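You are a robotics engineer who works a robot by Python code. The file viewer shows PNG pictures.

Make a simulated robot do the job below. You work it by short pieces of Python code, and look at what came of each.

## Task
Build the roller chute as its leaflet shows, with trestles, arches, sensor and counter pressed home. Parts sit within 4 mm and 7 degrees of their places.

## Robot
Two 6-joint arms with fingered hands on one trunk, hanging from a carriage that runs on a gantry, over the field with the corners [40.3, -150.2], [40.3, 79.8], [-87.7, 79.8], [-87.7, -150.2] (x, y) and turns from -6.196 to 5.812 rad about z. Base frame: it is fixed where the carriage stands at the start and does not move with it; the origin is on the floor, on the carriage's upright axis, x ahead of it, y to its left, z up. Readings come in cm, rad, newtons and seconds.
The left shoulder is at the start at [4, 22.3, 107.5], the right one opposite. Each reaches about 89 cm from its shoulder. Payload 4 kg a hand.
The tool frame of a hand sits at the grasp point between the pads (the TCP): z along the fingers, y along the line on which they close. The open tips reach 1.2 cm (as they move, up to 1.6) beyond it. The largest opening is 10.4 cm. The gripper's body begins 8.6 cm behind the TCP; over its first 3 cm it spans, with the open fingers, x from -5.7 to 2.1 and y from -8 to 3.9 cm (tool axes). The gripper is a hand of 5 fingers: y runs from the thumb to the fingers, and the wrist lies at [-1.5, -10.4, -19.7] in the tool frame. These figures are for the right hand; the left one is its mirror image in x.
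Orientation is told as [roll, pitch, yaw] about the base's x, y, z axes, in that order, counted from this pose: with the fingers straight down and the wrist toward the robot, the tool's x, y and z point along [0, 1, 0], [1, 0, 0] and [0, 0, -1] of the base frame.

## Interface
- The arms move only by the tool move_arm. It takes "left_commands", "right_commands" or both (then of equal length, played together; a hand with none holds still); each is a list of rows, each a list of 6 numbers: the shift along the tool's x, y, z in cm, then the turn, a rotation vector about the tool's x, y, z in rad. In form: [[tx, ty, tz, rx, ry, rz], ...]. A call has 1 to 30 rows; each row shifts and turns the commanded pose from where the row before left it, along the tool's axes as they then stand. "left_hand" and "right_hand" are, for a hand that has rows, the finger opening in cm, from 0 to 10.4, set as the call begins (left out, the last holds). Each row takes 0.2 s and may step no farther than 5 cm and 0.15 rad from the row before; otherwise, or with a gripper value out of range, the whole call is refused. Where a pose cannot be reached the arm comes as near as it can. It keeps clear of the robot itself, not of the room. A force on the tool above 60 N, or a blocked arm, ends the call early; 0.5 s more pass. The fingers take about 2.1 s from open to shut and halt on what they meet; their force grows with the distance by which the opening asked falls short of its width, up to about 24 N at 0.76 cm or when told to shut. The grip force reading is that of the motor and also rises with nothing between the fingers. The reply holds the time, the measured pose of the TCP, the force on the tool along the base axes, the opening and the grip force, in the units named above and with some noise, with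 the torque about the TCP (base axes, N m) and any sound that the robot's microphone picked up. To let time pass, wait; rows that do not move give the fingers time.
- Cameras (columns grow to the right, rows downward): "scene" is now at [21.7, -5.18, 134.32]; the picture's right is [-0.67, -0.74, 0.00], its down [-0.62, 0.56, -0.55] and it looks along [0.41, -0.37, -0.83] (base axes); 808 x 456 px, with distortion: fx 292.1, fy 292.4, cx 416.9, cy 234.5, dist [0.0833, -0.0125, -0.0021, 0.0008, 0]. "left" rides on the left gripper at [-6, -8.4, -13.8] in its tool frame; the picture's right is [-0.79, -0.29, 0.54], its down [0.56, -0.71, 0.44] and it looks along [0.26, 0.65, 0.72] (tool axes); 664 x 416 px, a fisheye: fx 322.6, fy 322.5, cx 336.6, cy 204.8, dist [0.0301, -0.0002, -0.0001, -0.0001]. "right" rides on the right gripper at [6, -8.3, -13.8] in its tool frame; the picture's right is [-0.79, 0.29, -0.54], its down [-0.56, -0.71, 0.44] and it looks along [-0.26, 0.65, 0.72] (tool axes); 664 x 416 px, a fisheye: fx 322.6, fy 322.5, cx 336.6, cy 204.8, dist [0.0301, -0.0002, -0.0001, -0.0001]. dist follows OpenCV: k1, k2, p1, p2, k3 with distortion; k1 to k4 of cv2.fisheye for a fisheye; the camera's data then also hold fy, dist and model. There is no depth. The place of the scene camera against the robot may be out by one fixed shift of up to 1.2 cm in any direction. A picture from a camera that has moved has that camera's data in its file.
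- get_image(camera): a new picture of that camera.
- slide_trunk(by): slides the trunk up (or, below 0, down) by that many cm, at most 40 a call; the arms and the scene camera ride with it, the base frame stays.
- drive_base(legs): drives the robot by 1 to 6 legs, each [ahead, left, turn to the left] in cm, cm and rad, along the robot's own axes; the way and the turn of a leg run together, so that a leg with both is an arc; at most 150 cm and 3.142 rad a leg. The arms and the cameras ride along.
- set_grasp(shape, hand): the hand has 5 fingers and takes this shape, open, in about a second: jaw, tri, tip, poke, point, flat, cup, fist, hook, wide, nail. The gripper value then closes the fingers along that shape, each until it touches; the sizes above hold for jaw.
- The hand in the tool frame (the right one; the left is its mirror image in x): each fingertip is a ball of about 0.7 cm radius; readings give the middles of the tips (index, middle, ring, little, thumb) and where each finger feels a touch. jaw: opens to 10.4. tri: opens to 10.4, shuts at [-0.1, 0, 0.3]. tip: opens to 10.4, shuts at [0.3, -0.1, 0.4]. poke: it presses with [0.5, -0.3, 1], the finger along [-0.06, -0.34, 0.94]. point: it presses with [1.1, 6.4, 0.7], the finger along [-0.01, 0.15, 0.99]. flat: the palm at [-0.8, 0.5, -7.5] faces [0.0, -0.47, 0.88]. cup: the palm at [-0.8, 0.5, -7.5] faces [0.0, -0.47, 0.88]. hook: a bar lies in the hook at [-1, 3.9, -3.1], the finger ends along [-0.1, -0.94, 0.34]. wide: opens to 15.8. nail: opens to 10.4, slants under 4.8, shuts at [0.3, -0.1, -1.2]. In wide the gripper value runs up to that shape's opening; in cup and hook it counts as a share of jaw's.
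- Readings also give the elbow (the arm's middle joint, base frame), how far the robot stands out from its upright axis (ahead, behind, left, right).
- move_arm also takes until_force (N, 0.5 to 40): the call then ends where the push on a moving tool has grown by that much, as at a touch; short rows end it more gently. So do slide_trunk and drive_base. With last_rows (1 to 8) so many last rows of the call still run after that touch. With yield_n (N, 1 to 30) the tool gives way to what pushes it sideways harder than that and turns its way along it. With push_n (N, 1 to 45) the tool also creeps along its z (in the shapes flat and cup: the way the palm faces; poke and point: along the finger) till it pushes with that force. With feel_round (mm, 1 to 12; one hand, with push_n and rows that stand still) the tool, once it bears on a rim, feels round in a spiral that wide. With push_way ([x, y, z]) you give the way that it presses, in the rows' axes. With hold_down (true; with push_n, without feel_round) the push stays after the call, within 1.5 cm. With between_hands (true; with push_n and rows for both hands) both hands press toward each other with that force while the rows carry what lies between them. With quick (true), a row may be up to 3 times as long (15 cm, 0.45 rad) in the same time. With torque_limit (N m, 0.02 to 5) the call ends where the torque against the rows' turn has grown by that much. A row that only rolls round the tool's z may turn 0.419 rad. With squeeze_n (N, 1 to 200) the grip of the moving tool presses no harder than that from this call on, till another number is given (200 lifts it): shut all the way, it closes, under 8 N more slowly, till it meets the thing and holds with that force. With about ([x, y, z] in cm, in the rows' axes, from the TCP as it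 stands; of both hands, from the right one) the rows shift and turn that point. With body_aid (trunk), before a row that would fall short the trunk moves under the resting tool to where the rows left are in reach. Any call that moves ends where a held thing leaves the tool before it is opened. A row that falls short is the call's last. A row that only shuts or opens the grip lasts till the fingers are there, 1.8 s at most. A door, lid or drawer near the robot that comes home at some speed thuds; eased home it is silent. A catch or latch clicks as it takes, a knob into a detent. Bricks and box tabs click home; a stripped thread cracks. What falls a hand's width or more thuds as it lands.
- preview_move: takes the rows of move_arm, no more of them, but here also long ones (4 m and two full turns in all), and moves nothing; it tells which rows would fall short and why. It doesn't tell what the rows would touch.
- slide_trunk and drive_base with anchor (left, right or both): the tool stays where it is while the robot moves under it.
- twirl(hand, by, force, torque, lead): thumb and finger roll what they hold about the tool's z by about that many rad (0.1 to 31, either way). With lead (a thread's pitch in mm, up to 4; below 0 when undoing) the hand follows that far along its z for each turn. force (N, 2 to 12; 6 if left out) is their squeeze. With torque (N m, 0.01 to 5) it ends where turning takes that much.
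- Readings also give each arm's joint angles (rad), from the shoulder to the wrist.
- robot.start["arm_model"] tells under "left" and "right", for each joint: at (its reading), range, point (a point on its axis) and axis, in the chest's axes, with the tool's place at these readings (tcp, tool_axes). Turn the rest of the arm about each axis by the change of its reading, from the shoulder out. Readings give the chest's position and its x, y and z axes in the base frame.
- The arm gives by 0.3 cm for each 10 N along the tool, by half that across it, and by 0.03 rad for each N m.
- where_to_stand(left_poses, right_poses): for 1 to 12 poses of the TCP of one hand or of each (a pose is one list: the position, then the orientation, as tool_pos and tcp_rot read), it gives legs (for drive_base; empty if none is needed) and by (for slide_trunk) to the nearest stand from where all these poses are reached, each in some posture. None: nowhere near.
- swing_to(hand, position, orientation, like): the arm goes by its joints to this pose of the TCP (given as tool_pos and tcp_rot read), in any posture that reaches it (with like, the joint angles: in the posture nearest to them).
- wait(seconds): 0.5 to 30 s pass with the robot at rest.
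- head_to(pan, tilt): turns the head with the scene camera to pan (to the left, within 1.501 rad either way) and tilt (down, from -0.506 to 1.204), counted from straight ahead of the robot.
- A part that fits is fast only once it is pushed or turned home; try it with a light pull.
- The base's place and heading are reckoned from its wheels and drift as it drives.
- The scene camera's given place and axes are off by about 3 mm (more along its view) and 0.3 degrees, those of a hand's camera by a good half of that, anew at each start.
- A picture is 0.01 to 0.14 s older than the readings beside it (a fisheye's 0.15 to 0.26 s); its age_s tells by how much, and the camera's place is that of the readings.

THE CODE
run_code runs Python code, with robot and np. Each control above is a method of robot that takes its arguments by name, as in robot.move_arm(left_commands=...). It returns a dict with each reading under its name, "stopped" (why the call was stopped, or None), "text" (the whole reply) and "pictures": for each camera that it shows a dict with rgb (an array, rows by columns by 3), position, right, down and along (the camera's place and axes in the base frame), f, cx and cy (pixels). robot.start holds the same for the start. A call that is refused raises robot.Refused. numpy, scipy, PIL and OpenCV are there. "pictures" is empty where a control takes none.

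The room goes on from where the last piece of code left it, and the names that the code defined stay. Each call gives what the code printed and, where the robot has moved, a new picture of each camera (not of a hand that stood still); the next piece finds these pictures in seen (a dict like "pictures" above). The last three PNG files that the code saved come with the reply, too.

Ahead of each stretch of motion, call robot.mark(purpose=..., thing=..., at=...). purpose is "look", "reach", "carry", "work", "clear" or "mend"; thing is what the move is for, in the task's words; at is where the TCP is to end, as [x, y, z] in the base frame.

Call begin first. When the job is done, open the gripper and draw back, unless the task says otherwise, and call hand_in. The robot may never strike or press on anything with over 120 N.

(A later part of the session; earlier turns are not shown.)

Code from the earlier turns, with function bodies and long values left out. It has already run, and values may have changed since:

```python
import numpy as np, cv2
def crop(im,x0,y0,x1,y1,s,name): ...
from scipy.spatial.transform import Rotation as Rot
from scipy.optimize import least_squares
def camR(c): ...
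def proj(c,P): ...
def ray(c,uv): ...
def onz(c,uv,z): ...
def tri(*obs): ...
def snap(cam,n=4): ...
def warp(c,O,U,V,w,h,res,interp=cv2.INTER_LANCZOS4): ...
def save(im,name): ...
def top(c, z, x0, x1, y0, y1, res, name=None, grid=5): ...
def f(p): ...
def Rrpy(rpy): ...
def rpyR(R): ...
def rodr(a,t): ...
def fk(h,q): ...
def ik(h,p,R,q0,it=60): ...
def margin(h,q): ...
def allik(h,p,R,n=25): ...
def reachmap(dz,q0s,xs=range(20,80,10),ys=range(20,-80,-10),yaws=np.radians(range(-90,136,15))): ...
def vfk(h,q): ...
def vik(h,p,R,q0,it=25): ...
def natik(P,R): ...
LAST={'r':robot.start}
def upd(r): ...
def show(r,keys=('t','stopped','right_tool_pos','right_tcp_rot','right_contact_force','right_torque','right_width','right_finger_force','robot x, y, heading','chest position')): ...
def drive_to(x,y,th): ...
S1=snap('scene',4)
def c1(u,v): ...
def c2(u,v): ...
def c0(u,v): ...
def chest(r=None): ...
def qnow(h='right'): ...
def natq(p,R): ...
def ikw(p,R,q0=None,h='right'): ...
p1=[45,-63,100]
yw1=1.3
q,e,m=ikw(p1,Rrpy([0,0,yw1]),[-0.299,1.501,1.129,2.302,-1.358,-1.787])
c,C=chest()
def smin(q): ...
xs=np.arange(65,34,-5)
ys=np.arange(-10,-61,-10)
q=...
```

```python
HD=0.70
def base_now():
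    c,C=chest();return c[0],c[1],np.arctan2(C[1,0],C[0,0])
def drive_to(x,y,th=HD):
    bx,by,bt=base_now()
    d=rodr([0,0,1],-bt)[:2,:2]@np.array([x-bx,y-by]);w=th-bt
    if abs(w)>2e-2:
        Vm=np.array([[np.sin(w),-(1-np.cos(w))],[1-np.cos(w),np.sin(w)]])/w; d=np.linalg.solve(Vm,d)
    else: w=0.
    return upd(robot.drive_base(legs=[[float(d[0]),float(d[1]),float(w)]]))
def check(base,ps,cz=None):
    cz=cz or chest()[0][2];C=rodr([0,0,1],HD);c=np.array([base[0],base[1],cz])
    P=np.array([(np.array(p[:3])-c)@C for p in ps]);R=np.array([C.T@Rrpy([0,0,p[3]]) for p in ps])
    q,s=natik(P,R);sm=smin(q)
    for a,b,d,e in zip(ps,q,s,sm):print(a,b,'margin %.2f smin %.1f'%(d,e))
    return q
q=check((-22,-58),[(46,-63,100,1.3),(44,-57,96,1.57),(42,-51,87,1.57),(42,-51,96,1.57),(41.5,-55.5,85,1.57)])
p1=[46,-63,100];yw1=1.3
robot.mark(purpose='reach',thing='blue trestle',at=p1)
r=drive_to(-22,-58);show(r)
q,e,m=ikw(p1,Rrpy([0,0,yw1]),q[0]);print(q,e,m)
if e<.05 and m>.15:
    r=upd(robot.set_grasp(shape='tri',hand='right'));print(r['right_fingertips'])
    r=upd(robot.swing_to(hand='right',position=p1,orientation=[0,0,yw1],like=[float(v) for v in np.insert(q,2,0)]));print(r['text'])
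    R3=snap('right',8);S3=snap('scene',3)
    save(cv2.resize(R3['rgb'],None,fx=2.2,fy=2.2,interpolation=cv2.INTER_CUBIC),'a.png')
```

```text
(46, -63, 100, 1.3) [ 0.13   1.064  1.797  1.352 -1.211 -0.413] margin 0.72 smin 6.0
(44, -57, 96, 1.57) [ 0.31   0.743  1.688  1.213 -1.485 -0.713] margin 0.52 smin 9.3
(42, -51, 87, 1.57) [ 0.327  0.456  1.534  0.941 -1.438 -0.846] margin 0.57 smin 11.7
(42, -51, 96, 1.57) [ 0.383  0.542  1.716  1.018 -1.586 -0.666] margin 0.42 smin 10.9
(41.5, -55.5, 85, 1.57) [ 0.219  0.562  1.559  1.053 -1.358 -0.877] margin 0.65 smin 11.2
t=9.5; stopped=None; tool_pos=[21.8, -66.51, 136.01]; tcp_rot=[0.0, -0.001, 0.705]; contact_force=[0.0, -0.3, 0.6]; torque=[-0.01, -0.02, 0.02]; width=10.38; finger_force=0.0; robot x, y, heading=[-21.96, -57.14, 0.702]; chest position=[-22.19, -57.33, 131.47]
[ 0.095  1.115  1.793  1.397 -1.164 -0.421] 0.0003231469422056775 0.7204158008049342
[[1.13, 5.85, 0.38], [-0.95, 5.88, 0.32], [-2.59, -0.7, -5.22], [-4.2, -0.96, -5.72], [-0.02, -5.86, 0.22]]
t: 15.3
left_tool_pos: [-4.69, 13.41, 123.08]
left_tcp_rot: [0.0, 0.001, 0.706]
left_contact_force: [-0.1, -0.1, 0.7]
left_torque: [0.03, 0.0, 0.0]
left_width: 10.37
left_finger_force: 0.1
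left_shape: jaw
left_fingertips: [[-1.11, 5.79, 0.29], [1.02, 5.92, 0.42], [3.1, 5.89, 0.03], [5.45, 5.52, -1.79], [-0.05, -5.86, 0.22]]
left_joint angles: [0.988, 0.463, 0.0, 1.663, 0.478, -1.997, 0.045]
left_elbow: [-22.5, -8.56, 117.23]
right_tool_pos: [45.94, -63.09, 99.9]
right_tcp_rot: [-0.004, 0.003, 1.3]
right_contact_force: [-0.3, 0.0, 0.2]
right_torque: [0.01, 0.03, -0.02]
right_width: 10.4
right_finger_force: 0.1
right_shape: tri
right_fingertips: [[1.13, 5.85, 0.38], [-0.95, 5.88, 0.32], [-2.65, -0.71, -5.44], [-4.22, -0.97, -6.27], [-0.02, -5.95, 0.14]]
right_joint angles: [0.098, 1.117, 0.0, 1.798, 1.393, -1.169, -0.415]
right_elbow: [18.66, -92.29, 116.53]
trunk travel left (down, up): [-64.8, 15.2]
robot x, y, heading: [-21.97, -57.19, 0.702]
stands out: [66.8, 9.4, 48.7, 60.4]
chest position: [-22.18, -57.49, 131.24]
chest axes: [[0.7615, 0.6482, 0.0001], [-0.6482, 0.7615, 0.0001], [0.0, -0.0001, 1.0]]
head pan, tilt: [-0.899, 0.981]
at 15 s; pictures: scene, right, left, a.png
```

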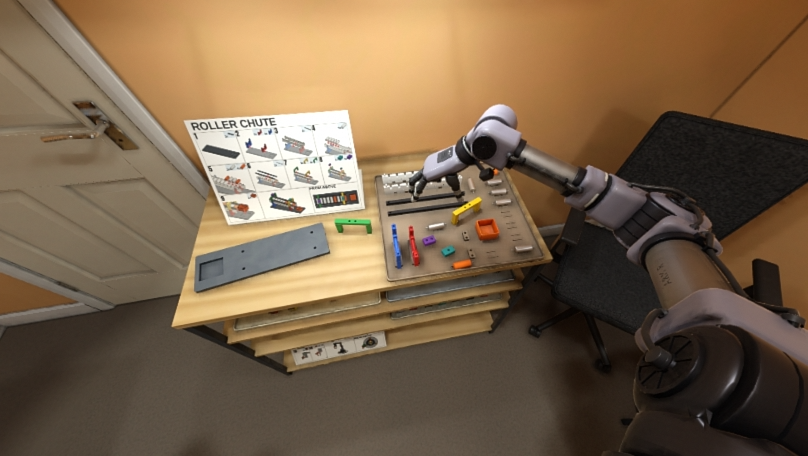

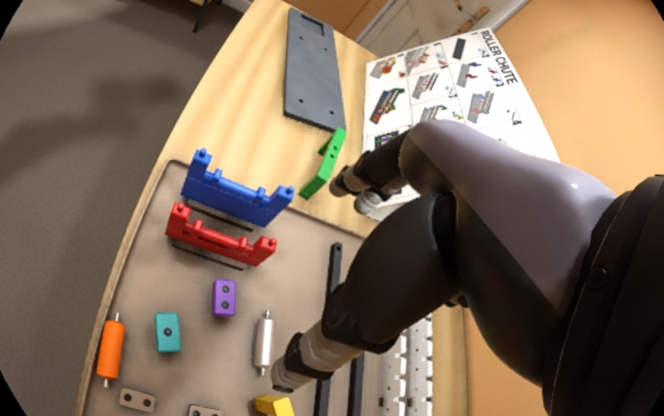

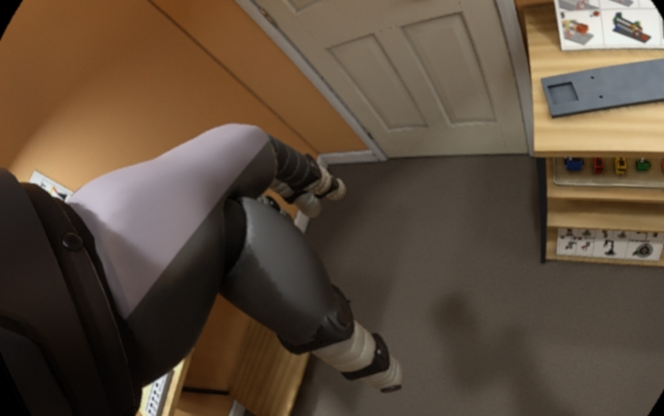

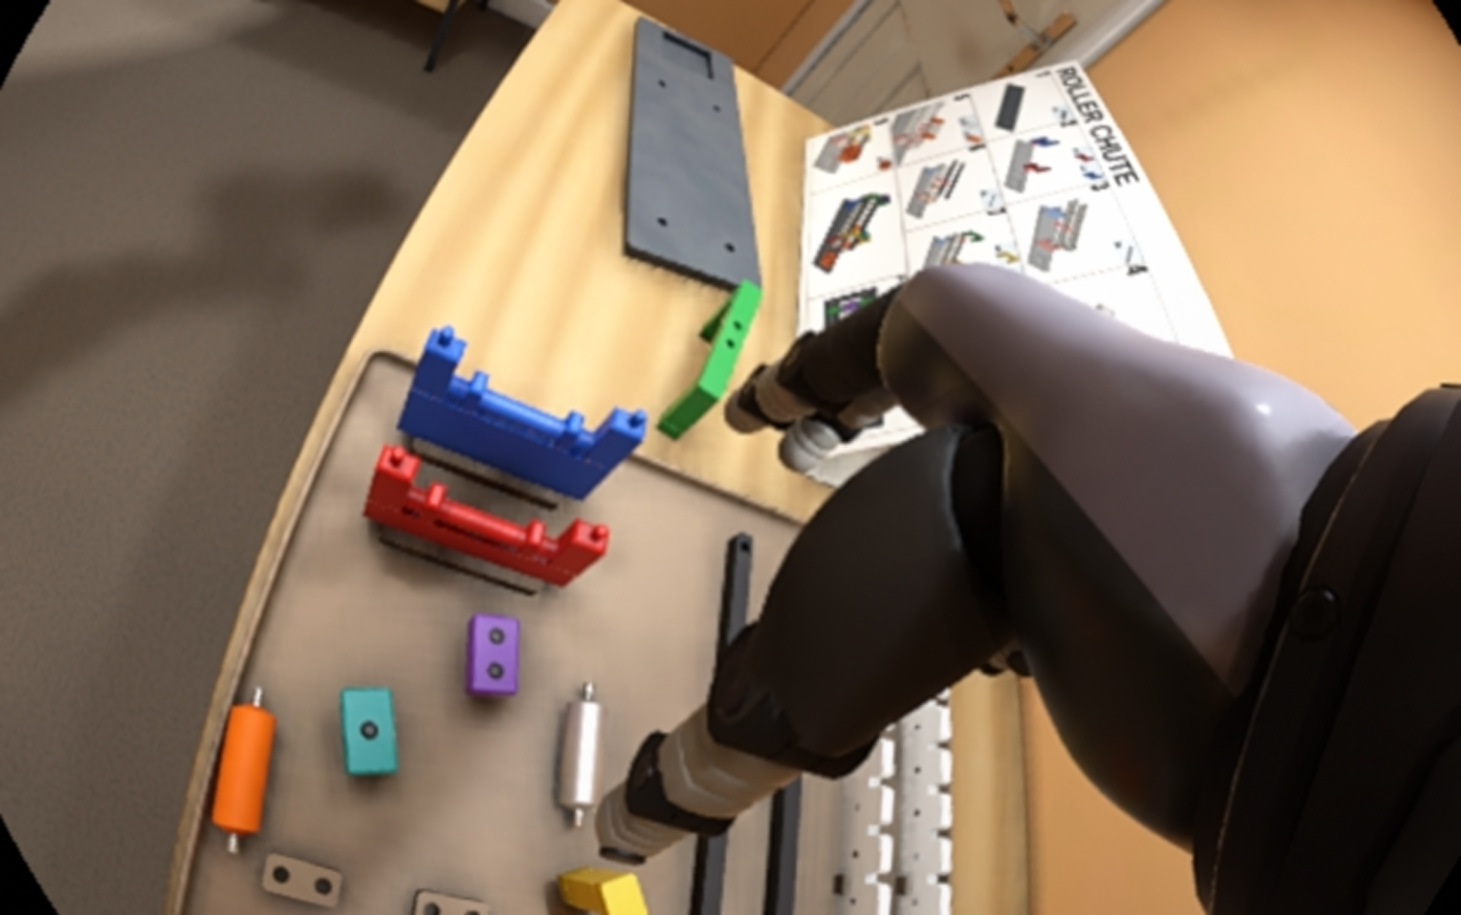

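```python
def zoom(c,x0,y0,x1,y1,s,name=None,pts=None,lines=None,step=10,gamma=1.0):
    im=c['rgb'][y0:y1,x0:x1]
    if gamma!=1: im=(255*(im/255.)**gamma).astype(np.uint8)
    im=cv2.resize(im,None,fx=s,fy=s,interpolation=cv2.INTER_CUBIC).copy()
    T=lambda uv:((np.array(uv)-[x0,y0]+.5)*s-.5)
    for x in range(-(-x0//step)*step,x1,step):
        u=int(T((x,0))[0]);cv2.line(im,(u,0),(u,7),(0,255,255),1);cv2.putText(im,str(x),(u-12,19),0,.38,(0,255,255),1)
    for y in range(-(-y0//step)*step,y1,step):
        v=int(T((0,y))[1]);cv2.line(im,(0,v),(7,v),(0,255,255),1);cv2.putText(im,str(y),(9,v+4),0,.38,(0,255,255),1)
    if pts is not None:
        for uv in proj(c,pts):
            u,v=T(uv);cv2.drawMarker(im,(int(round(u)),int(round(v))),(0,255,0),cv2.MARKER_CROSS,9,1)
    for L in (lines or []):
        L=np.array(L,float);L=np.concatenate([np.linspace(a,b,6) for a,b in zip(L[:-1],L[1:])])
        cv2.polylines(im,[np.round(T(proj(c,L))*16).astype(np.int32)],False,(0,255,0),1,cv2.LINE_AA,4)
    LAST['z']=(x0,y0,s)
    if name: save(im,name)
    return im
def unz(x0,y0,s): return lambda u,v:np.array([x0+(u+.5)/s-.5,y0+(v+.5)/s-.5])
zoom(R3,155,135,305,285,8,'a.png',gamma=.8)
zoom(R3,85,265,325,416,6,'b.png',gamma=.9)
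zoom(S3,370,165,555,290,8,'c.png')
```

```text
at 15 s; pictures: a.png, b.png, c.png
```

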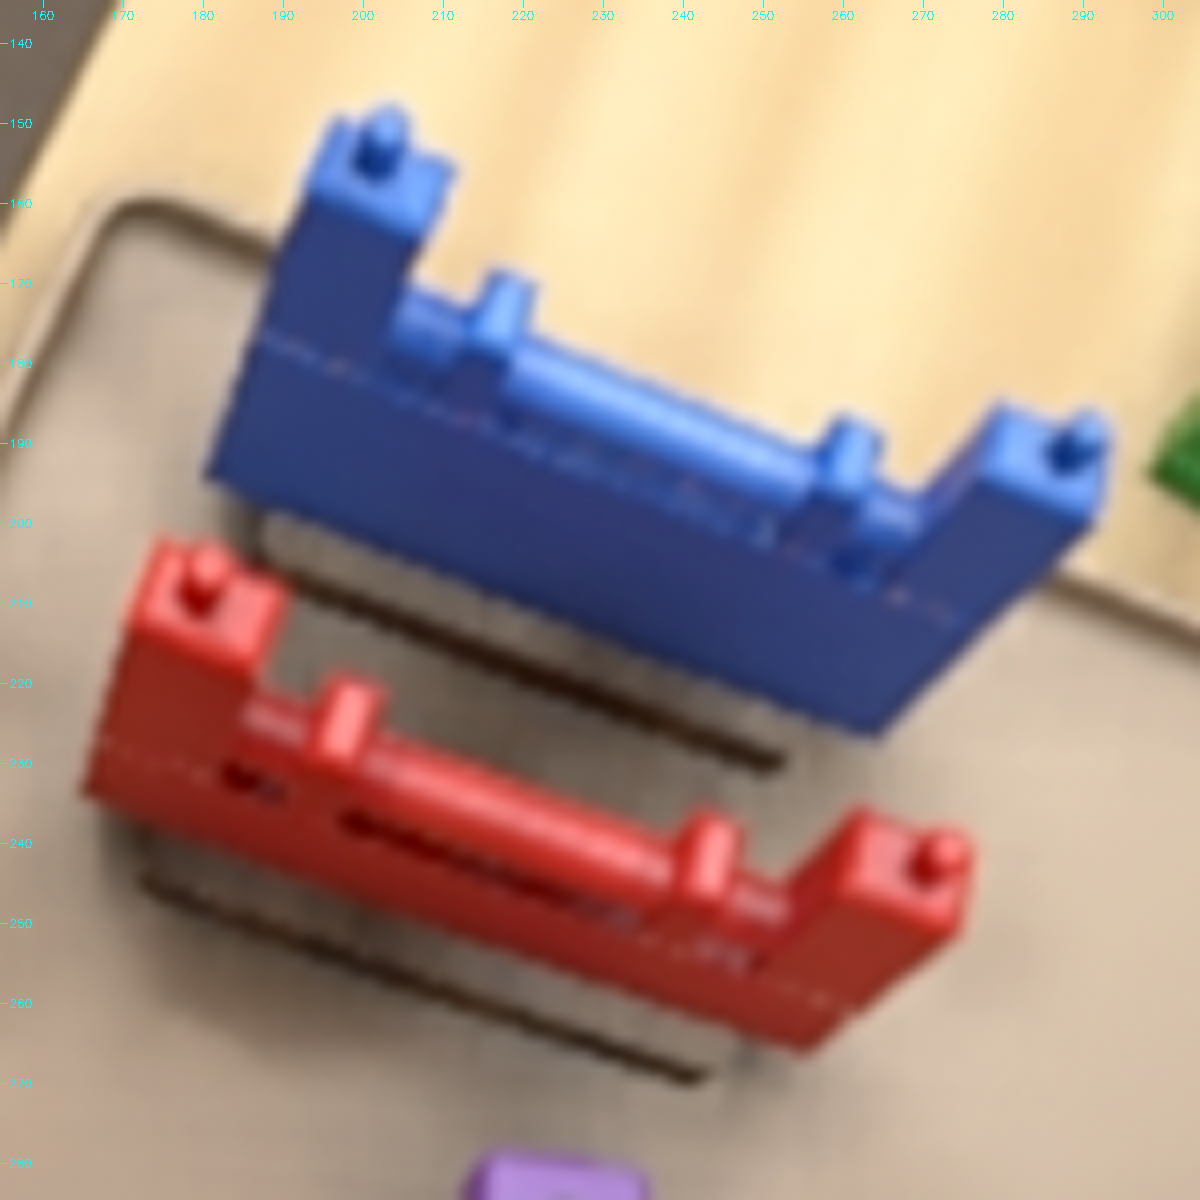

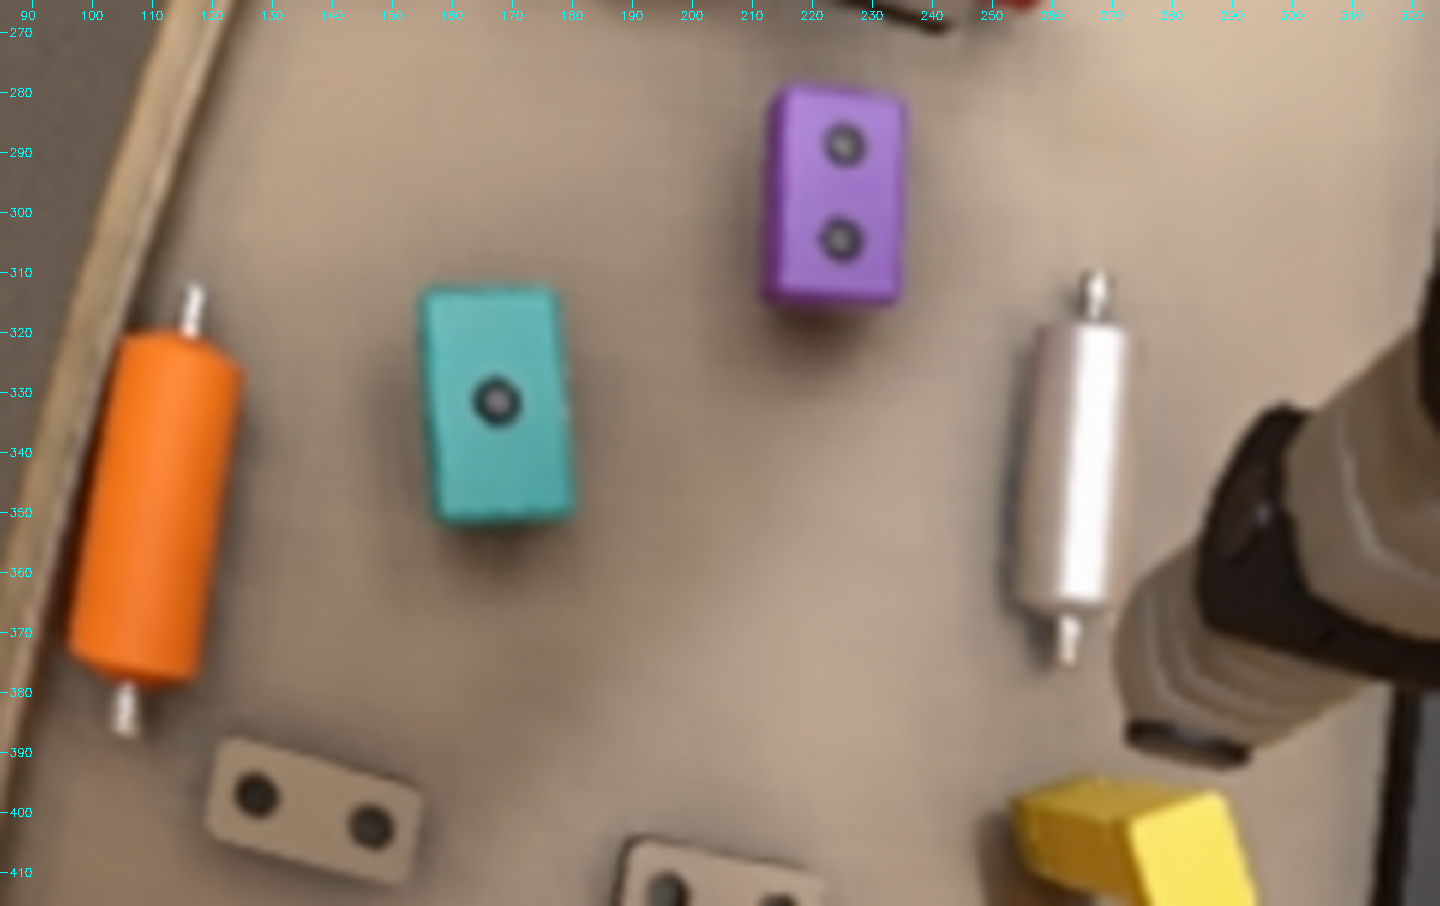

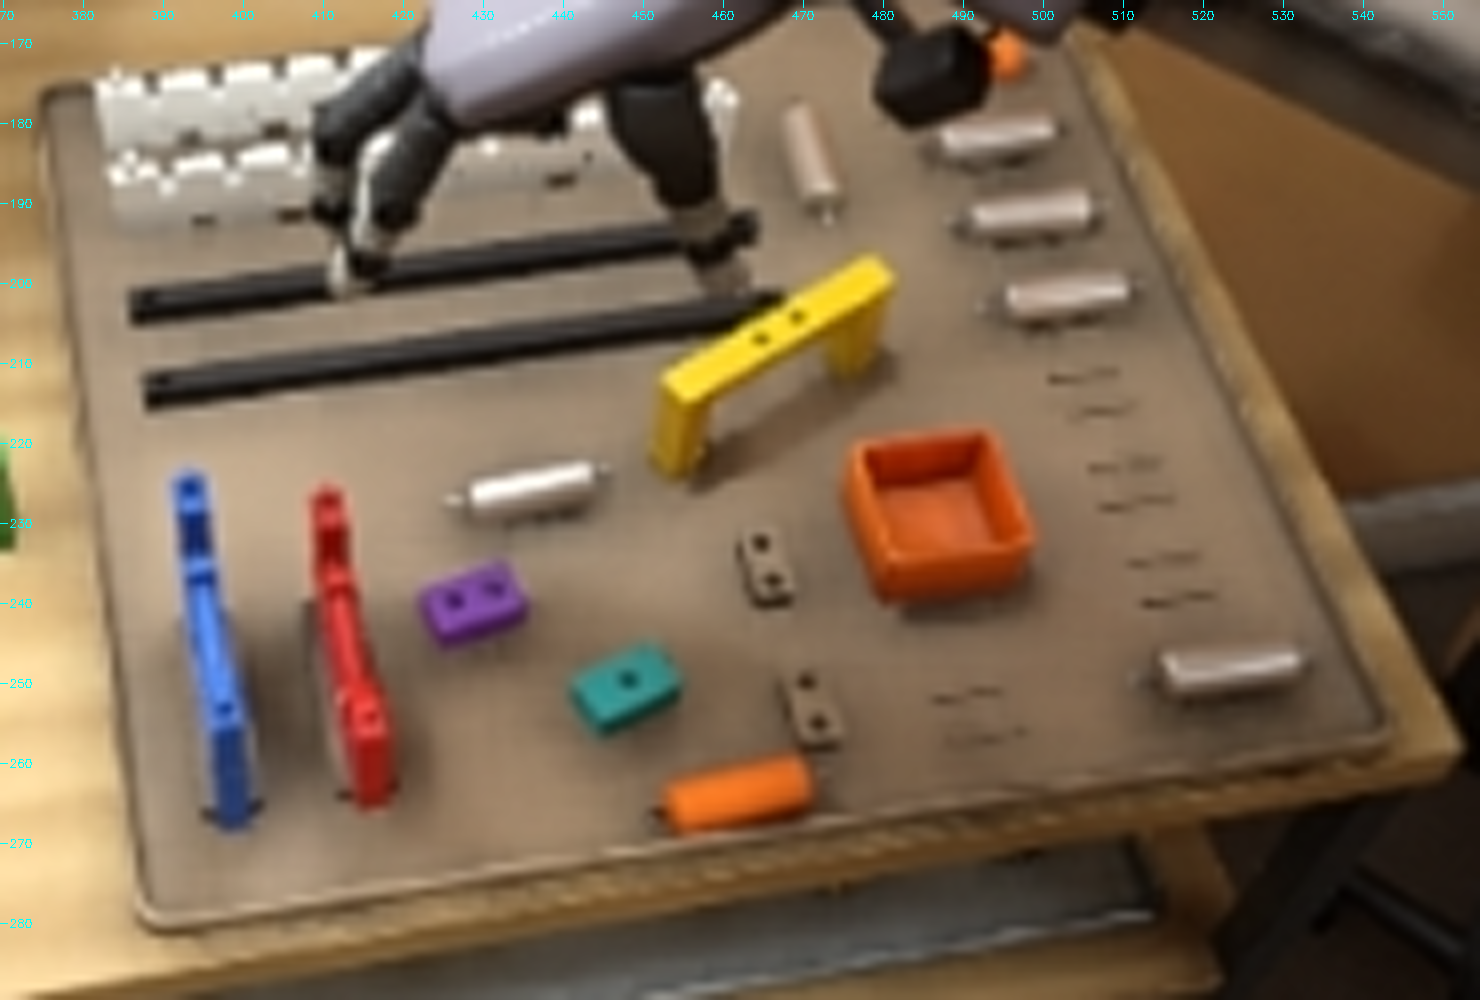

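```python
from scipy.spatial.transform import Slerp
from scipy.interpolate import PchipInterpolator
from scipy.ndimage import gaussian_filter1d
def snap(cam,n=4):
    ims=[];cs=[]
    for i in range(n):
        r=robot.get_image(camera=cam); c=r['pictures'][cam]; ims.append(c['rgb'].astype(np.float32));cs.append(c)
    c=dict(c); c['rgb']=np.clip(np.mean(ims,0)+.5,0,255).astype(np.uint8)
    for k in ('position','right','down','along'): c[k]=np.mean([a[k] for a in cs],0)
    c['psd']=np.std([a['position'] for a in cs],0);c['cam']=cam;c['base']=base_now();c['keys']=list(r.keys())
    return c
def pose(h='right',r=None):
    r=r or LAST['r'];return np.array(r[h+'_tool_pos']),Rrpy(r[h+'_tcp_rot'])
def asR(o): 
    o=np.array(o,float)
    return Rrpy([0,0,float(o)]) if o.ndim==0 else (Rrpy(o) if o.ndim==1 else o)
def path(wps,v=3.5,w=.13,start=None,blend=2.,ease=True,nmin=2):
    p0,R0_=start or pose();Ps=[p0];Rs=[R0_]
    for p,o in wps: Ps.append(np.array(p,float));Rs.append(Rs[-1] if o is None else asR(o))
    d=[max(np.linalg.norm(b-a)/v,np.linalg.norm(Rot.from_matrix(A.T@B).as_rotvec())/w,1e-3) for a,b,A,B in zip(Ps[:-1],Ps[1:],Rs[:-1],Rs[1:])]
    T=np.r_[0,np.cumsum(d)];tt=np.linspace(0,T[-1],400)
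    P=np.c_[[np.interp(tt,T,np.array(Ps)[:,k]) for k in range(3)]].T
    if len(wps)>1 and blend>0:
        sg=blend/v/2/(tt[1]-tt[0]);m=int(min(399,4*sg+1))
        Pe=np.r_[2*P[0]-P[m:0:-1],P,2*P[-1]-P[-2:-m-2:-1]];P=gaussian_filter1d(Pe,sg,axis=0)[m:-m]
    n=max(nmin,int(np.ceil(T[-1]+(1 if ease else 0)-1e-6)))
    sp=np.ones(n)
    if ease and n>=3: sp[0]=.6;sp[-1]=.4
    s=np.minimum(np.cumsum(sp)/sp.sum()*T[-1],T[-1])
    Pn=np.c_[[np.interp(s,tt,P[:,k]) for k in range(3)]].T;Pn[-1]=Ps[-1]
    Rn=Slerp(T,Rot.from_matrix(np.array(Rs)))(s).as_matrix()
    rows=[];pp,RR=p0,R0_
    for p,R in zip(Pn,Rn):
        rows.append([float(x) for x in np.r_[RR.T@(p-pp),Rot.from_matrix(RR.T@R).as_rotvec()]]);pp,RR=p,R
    return rows,Pn,Rn
def feas(Pn,Rn):
    q=qnow();worst=(9,0)
    for p,R in zip(Pn,Rn):
        q,e,m=ikw(p,R,q);worst=(min(worst[0],m),max(worst[1],e))
    return worst
def go(wps,hand=None,v=3.5,w=.13,blend=2.,ease=True,still=0,nmin=2,quiet=False,**kw):
    rows,Pn,Rn=path(wps,v,w,blend=blend,ease=ease,nmin=nmin)
    m,e=feas(Pn,Rn)
    if e>.3 or m<.02: raise Exception('path not feasible margin %.2f err %.2f'%(m,e))
    rows+=[[0.]*6]*still
    if hand is not None: kw['right_hand']=hand
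    r=upd(robot.move_arm(right_commands=rows,**kw))
    if not quiet: show(r)
    return r
print(R3['psd'] if 'psd' in R3 else '')
R3b=snap('right',4);print(R3b['psd'],R3b['position'],R3['position'],R3b['keys'])
robot.mark(purpose='reach',thing='blue trestle',at=[43,-54.5,95])
r=go([((43,-54.5,95),1.565)],hand=4.6,still=2)
print(r['text'])
R4=snap('right',8);S4=snap('scene',3)
zoom(R4,150,130,400,416,4,'a.png',gamma=.8)
```

```text
[0. 0. 0.] [ 38.03 -69.39 113.88] [ 38.03 -69.39 113.88] ['stopped', 'text', 'taken', 'pictures']
t=17.0; stopped=None; tool_pos=[43.2, -54.36, 94.97]; tcp_rot=[0.003, -0.006, 1.56]; contact_force=[0.0, -0.4, 0.7]; torque=[-0.02, 0.01, 0.0]; width=4.36; finger_force=0.1; robot x, y, heading=[-21.97, -57.19, 0.702]; chest position=[-22.18, -57.49, 131.24]
t: 17.0
left_tool_pos: [-4.69, 13.4, 123.07]
left_tcp_rot: [0.0, 0.001, 0.706]
left_contact_force: [0.1, -0.1, 0.2]
left_mean force: [-0.22, -0.06, -0.14]
left_torque: [-0.01, -0.02, -0.01]
left_width: 10.37
left_finger_force: 0.0
left_shape: jaw
left_fingertips: [[-1.11, 5.79, 0.29], [1.02, 5.92, 0.42], [3.1, 5.89, 0.03], [5.45, 5.52, -1.79], [-0.05, -5.86, 0.22]]
left_joint angles: [0.988, 0.463, 0.0, 1.663, 0.478, -1.997, 0.045]
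left_elbow: [-22.5, -8.56, 117.23]
right_tool_pos: [43.2, -54.36, 94.97]
right_tcp_rot: [0.003, -0.006, 1.56]
right_contact_force: [0.0, -0.4, 0.7]
right_mean force: [-0.03, -0.09, -0.09]
right_torque: [-0.02, 0.01, 0.0]
right_width: 4.36
right_finger_force: 0.1
right_shape: tri
right_fingertips: [[0.77, 2.89, 0.43], [-1.06, 2.94, 0.27], [-2.67, -0.69, -5.58], [-4.22, -0.97, -6.27], [0.13, -2.73, 0.28]]
right_joint angles: [0.319, 0.682, 0.0, 1.689, 1.152, -1.492, -0.696]
right_elbow: [17.87, -81.05, 106.74]
right joints allow a turn about the tool's z of: [2.618, -0.698]
trunk travel left (down, up): [-64.8, 15.2]
robot x, y, heading: [-21.97, -57.19, 0.702]
stands out: [66.8, 9.4, 48.7, 53.9]
chest position: [-22.18, -57.49, 131.24]
chest axes: [[0.7615, 0.6482, 0.0], [-0.6482, 0.7615, 0.0], [0.0, 0.0, 1.0]]
head pan, tilt: [-0.899, 0.981]
at 17 s; pictures: scene, right, a.png
```

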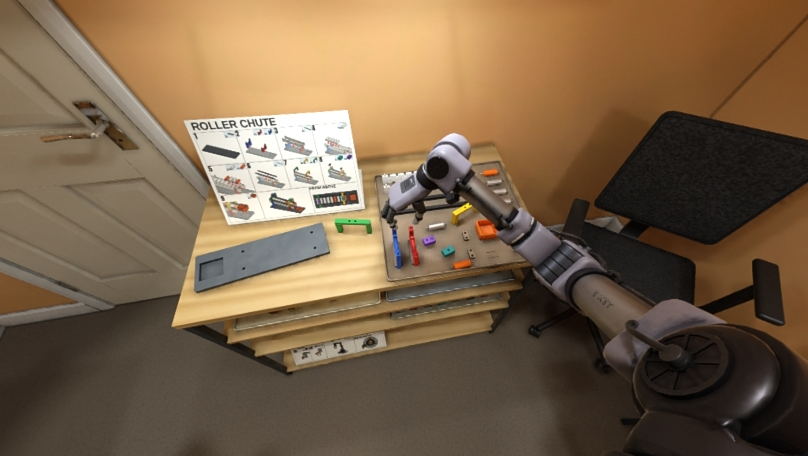

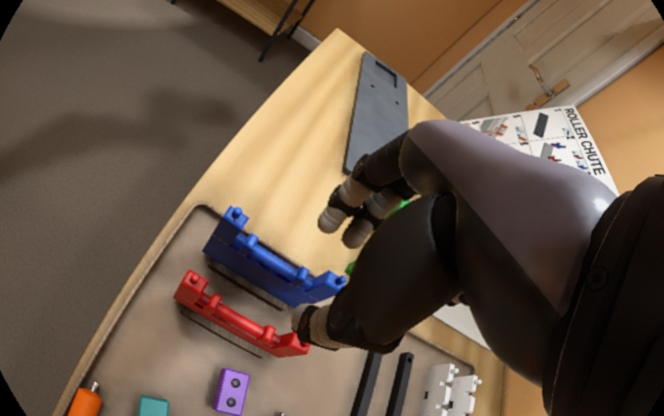

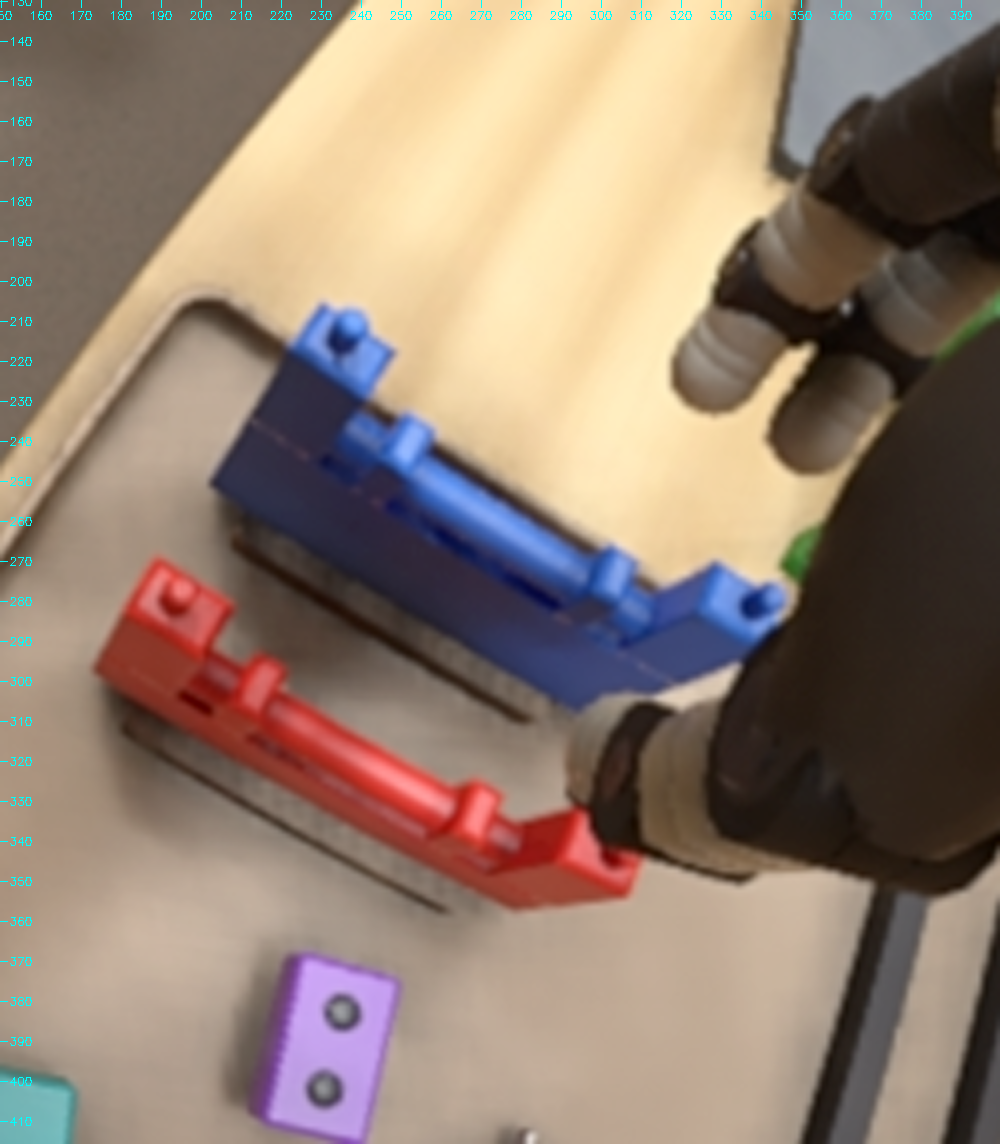

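```python
zoom(R4,165,195,355,365,7,'a.png',gamma=.75)
CAMP=np.array([6,-8.3,-13.8])
def campose_in_tool(c,r):
    p,R=pose('right',r);return R.T@(c['position']-p),R.T@camR(c)
print(campose_in_tool(R4,LAST['r']))
c,C=chest();P,Q,_,_=fk('right',qnow());print(C@P+c,rpyR(C@Q))
print(campose_in_tool(robot.start['pictures']['right'],robot.start))
```

```text
(array([  5.882,  -8.23 , -13.892]), array([[-0.788, -0.56 , -0.255],
       [ 0.291, -0.705,  0.647],
       [-0.542,  0.436,  0.718]]))
[ 43.291 -54.474  94.912] [ 0.004 -0.005  1.56 ]
(array([  6.   ,  -8.244, -13.712]), array([[-0.788, -0.559, -0.257],
       [ 0.288, -0.705,  0.648],
       [-0.543,  0.437,  0.717]]))
at 17 s; pictures: a.png
```

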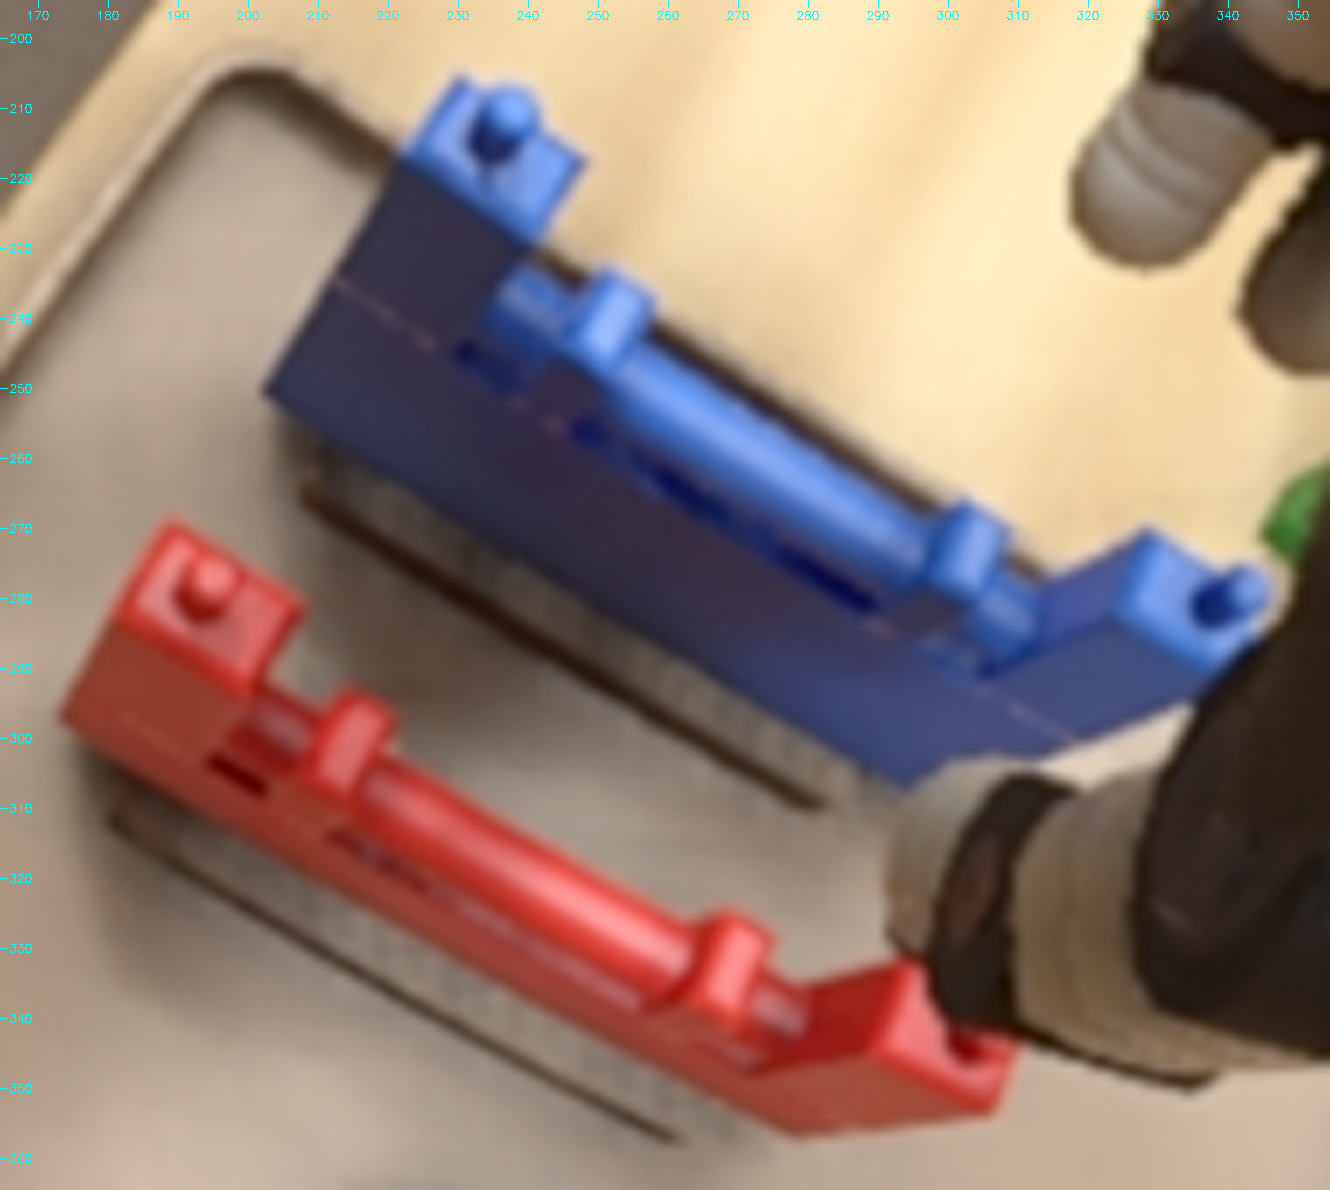

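```python
u3=unz(155,135,8);u4=unz(165,195,7)
# (part, su, which-u, sw, which-z)
obs=[]
def O(c,un,part,L):
    for (su,uk,sw,zk),uv in L: obs.append((c,part,su,uk,sw,zk,un(*uv)))
O(R3,u3,'b',[((-1,'L',1,'top'),(335,113)),((-1,'L',-1,'top'),(304,192)),((-1,'Li',-1,'top'),(422,238)),((-1,'Li',1,'top'),(459,165)),((-1,'L',-1,'bot'),(202,477)),((1,'L',-1,'bot'),(877,744)),
  ((1,'Li',1,'top'),(998,398)),((1,'Li',-1,'top'),(975,470)),((1,'L',-1,'top'),(1099,522)),((-1,'P',0,'peg'),(390,121)),((1,'P',0,'peg'),(1090,428)),
  ((-1,'Co',1,'col'),(492,266)),((-1,'Ci',1,'col'),(539,283)),((1,'Ci',1,'col'),(838,411)),((1,'Co',1,'col'),(885,428)),((-1,'L',-1,'seam'),(256,337)),((1,'L',-1,'seam'),(975,632))])
O(R4,u4,'b',[((-1,'L',1,'top'),(459,73)),((-1,'L',-1,'top'),(398,160)),((-1,'Li',-1,'top'),(531,243)),((-1,'Li',1,'top'),(589,158)),((-1,'L',-1,'bot'),(261,391)),((1,'L',-1,'bot'),(905,795)),
  ((1,'Li',1,'top'),(1148,526)),((1,'Li',-1,'top'),(1112,607)),((-1,'P',0,'peg'),(513,108)),((1,'P',0,'peg'),(1246,588)),((-1,'Co',1,'col'),(608,265)),((-1,'Ci',1,'col'),(660,297)),((1,'Ci',1,'col'),(962,497)),((1,'Co',1,'col'),(1013,530)),((-1,'L',-1,'seam'),(333,279)),((1,'L',-1,'seam'),(1080,745))])
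O(R3,u3,'r',[((-1,'L',1,'top'),(158,536)),((-1,'L',-1,'top'),(128,622)),((-1,'Li',-1,'top'),(255,673)),((-1,'Li',1,'top'),(292,585)),((-1,'L',-1,'bot'),(79,793)),((1,'L',-1,'bot'),(808,1056)),
  ((1,'Li',1,'top'),(859,802)),((1,'Li',-1,'top'),(836,890)),((1,'L',-1,'top'),(963,935)),((-1,'P',0,'peg'),(208,568)),((1,'P',0,'peg'),(948,848)),((-1,'Co',1,'col'),(335,671)),((-1,'Ci',1,'col'),(387,689)),((1,'Ci',1,'col'),(698,806)),((1,'Co',1,'col'),(745,823))])
O(R4,u4,'r',[((-1,'L',1,'top'),(169,517)),((-1,'L',-1,'top'),(113,615)),((-1,'Li',-1,'top'),(251,698)),((-1,'Li',1,'top'),(309,602)),((-1,'L',-1,'bot'),(56,717)),((1,'L',-1,'bot'),(793,1139)),
  ((1,'Li',1,'top'),(903,956)),((1,'Li',-1,'top'),(868,1050)),((1,'L',-1,'top'),(995,1114)),((-1,'P',0,'peg'),(213,576)),((-1,'Co',1,'col'),(348,685)),((-1,'Ci',1,'col'),(402,716)),((1,'Ci',1,'col'),(728,908)),((1,'Co',1,'col'),(779,937))])
P0=dict(bx=42,by=-51,bt=0,rx=41.5,ry=-55.5,rt=0,L=5.3,Li=3.8,P=4.6,Ci=2.3,Co=2.9,T=.6,bot=81.5,btop=90,rtop=88,peg=.7,col=-2,seam=-4)
def fitdict(P0,res,fixed=(),**kw):
    ks=[k for k in P0 if k not in fixed]
    s=least_squares(lambda x:res({**P0,**dict(zip(ks,x))}),[P0[k] for k in ks],**kw)
    out={**P0,**dict(zip(ks,s.x))};sd=np.sqrt(np.diag(np.linalg.pinv(s.jac.T@s.jac)))*np.sqrt(np.mean(s.fun**2))
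    print('rms %.2f max %.2f'%(np.sqrt(np.mean(s.fun**2)),np.abs(s.fun).max()),' '.join('%s=%.3f(%.3f)'%(k,v,e) for k,v,e in zip(ks,s.x,sd)))
    return out
def tp(p,part,su,uk,sw,zk):
    z={'bot':p['bot'],'top':p[part+'top']}.get(zk) or p[part+'top']+p[zk]
    return rodr([0,0,1],p[part+'t'])@np.array([su*p[uk],sw*p['T'],z])+[p[part+'x'],p[part+'y'],0]
TR=fitdict(P0,lambda p:np.concatenate([proj(o[0],tp(p,*o[1:6]))[0]-o[6] for o in obs]))
```

```text
rms 0.48 max 3.00 bx=42.411(0.016) by=-50.524(0.042) bt=-0.016(0.002) rx=42.342(0.015) ry=-55.689(0.026) rt=-0.017(0.002) L=5.372(0.017) Li=3.743(0.014) P=4.714(0.020) Ci=2.135(0.017) Co=2.824(0.017) T=0.595(0.008) bot=80.365(0.091) btop=88.003(0.067) rtop=86.006(0.069) peg=0.981(0.034) col=-1.618(0.032) seam=-3.469(0.051)
at 17 s; pictures: none, as the robot has not moved
```

```python
def toolpose_from_cam(c,mp=np.array([6,-8.3,-13.8]),mR=None):
    R=camR(c)@MR.T;return c['position']-R@mp,R
MR=np.array([[-0.7884,0.2886,-0.5431],[-0.5586,-0.7057,0.4359],[-0.2575,0.647,0.7177]]).T
u,_,v=np.linalg.svd(MR);MR=u@v
def tw(c,pts):
    p,R=toolpose_from_cam(c);return np.array(pts,float)@R.T+p
print(toolpose_from_cam(R4)[0],rpyR(toolpose_from_cam(R4)[1]),toolpose_from_cam(R3)[0],rpyR(toolpose_from_cam(R3)[1]))
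t3=[[1.13, 5.85, 0.38], [-0.95, 5.88, 0.32], [-2.65, -0.71, -5.44], [-4.22, -0.97, -6.27], [-0.02, -5.95, 0.14]]
t4=LAST['r']['right_fingertips']
a=zoom(S3,400,140,480,215,9,pts=tw(R3,t3),gamma=.6);b=zoom(S4,370,160,450,235,9,pts=tw(R4,t4),gamma=.6)
save(np.hstack([a,b]),'a.png')
zoom(R4,280,180,400,350,6,'b.png',pts=tw(R4,t4),gamma=.6)
a=zoom(S1,470,0,670,180,5,'c.png',gamma=.6)
```

```text
[ 43.285 -54.289  95.049] [ 0.004 -0.005  1.562] [ 46.034 -63.058 100.054] [-0.002  0.005  1.302]
at 17 s; pictures: a.png, b.png, c.png
```

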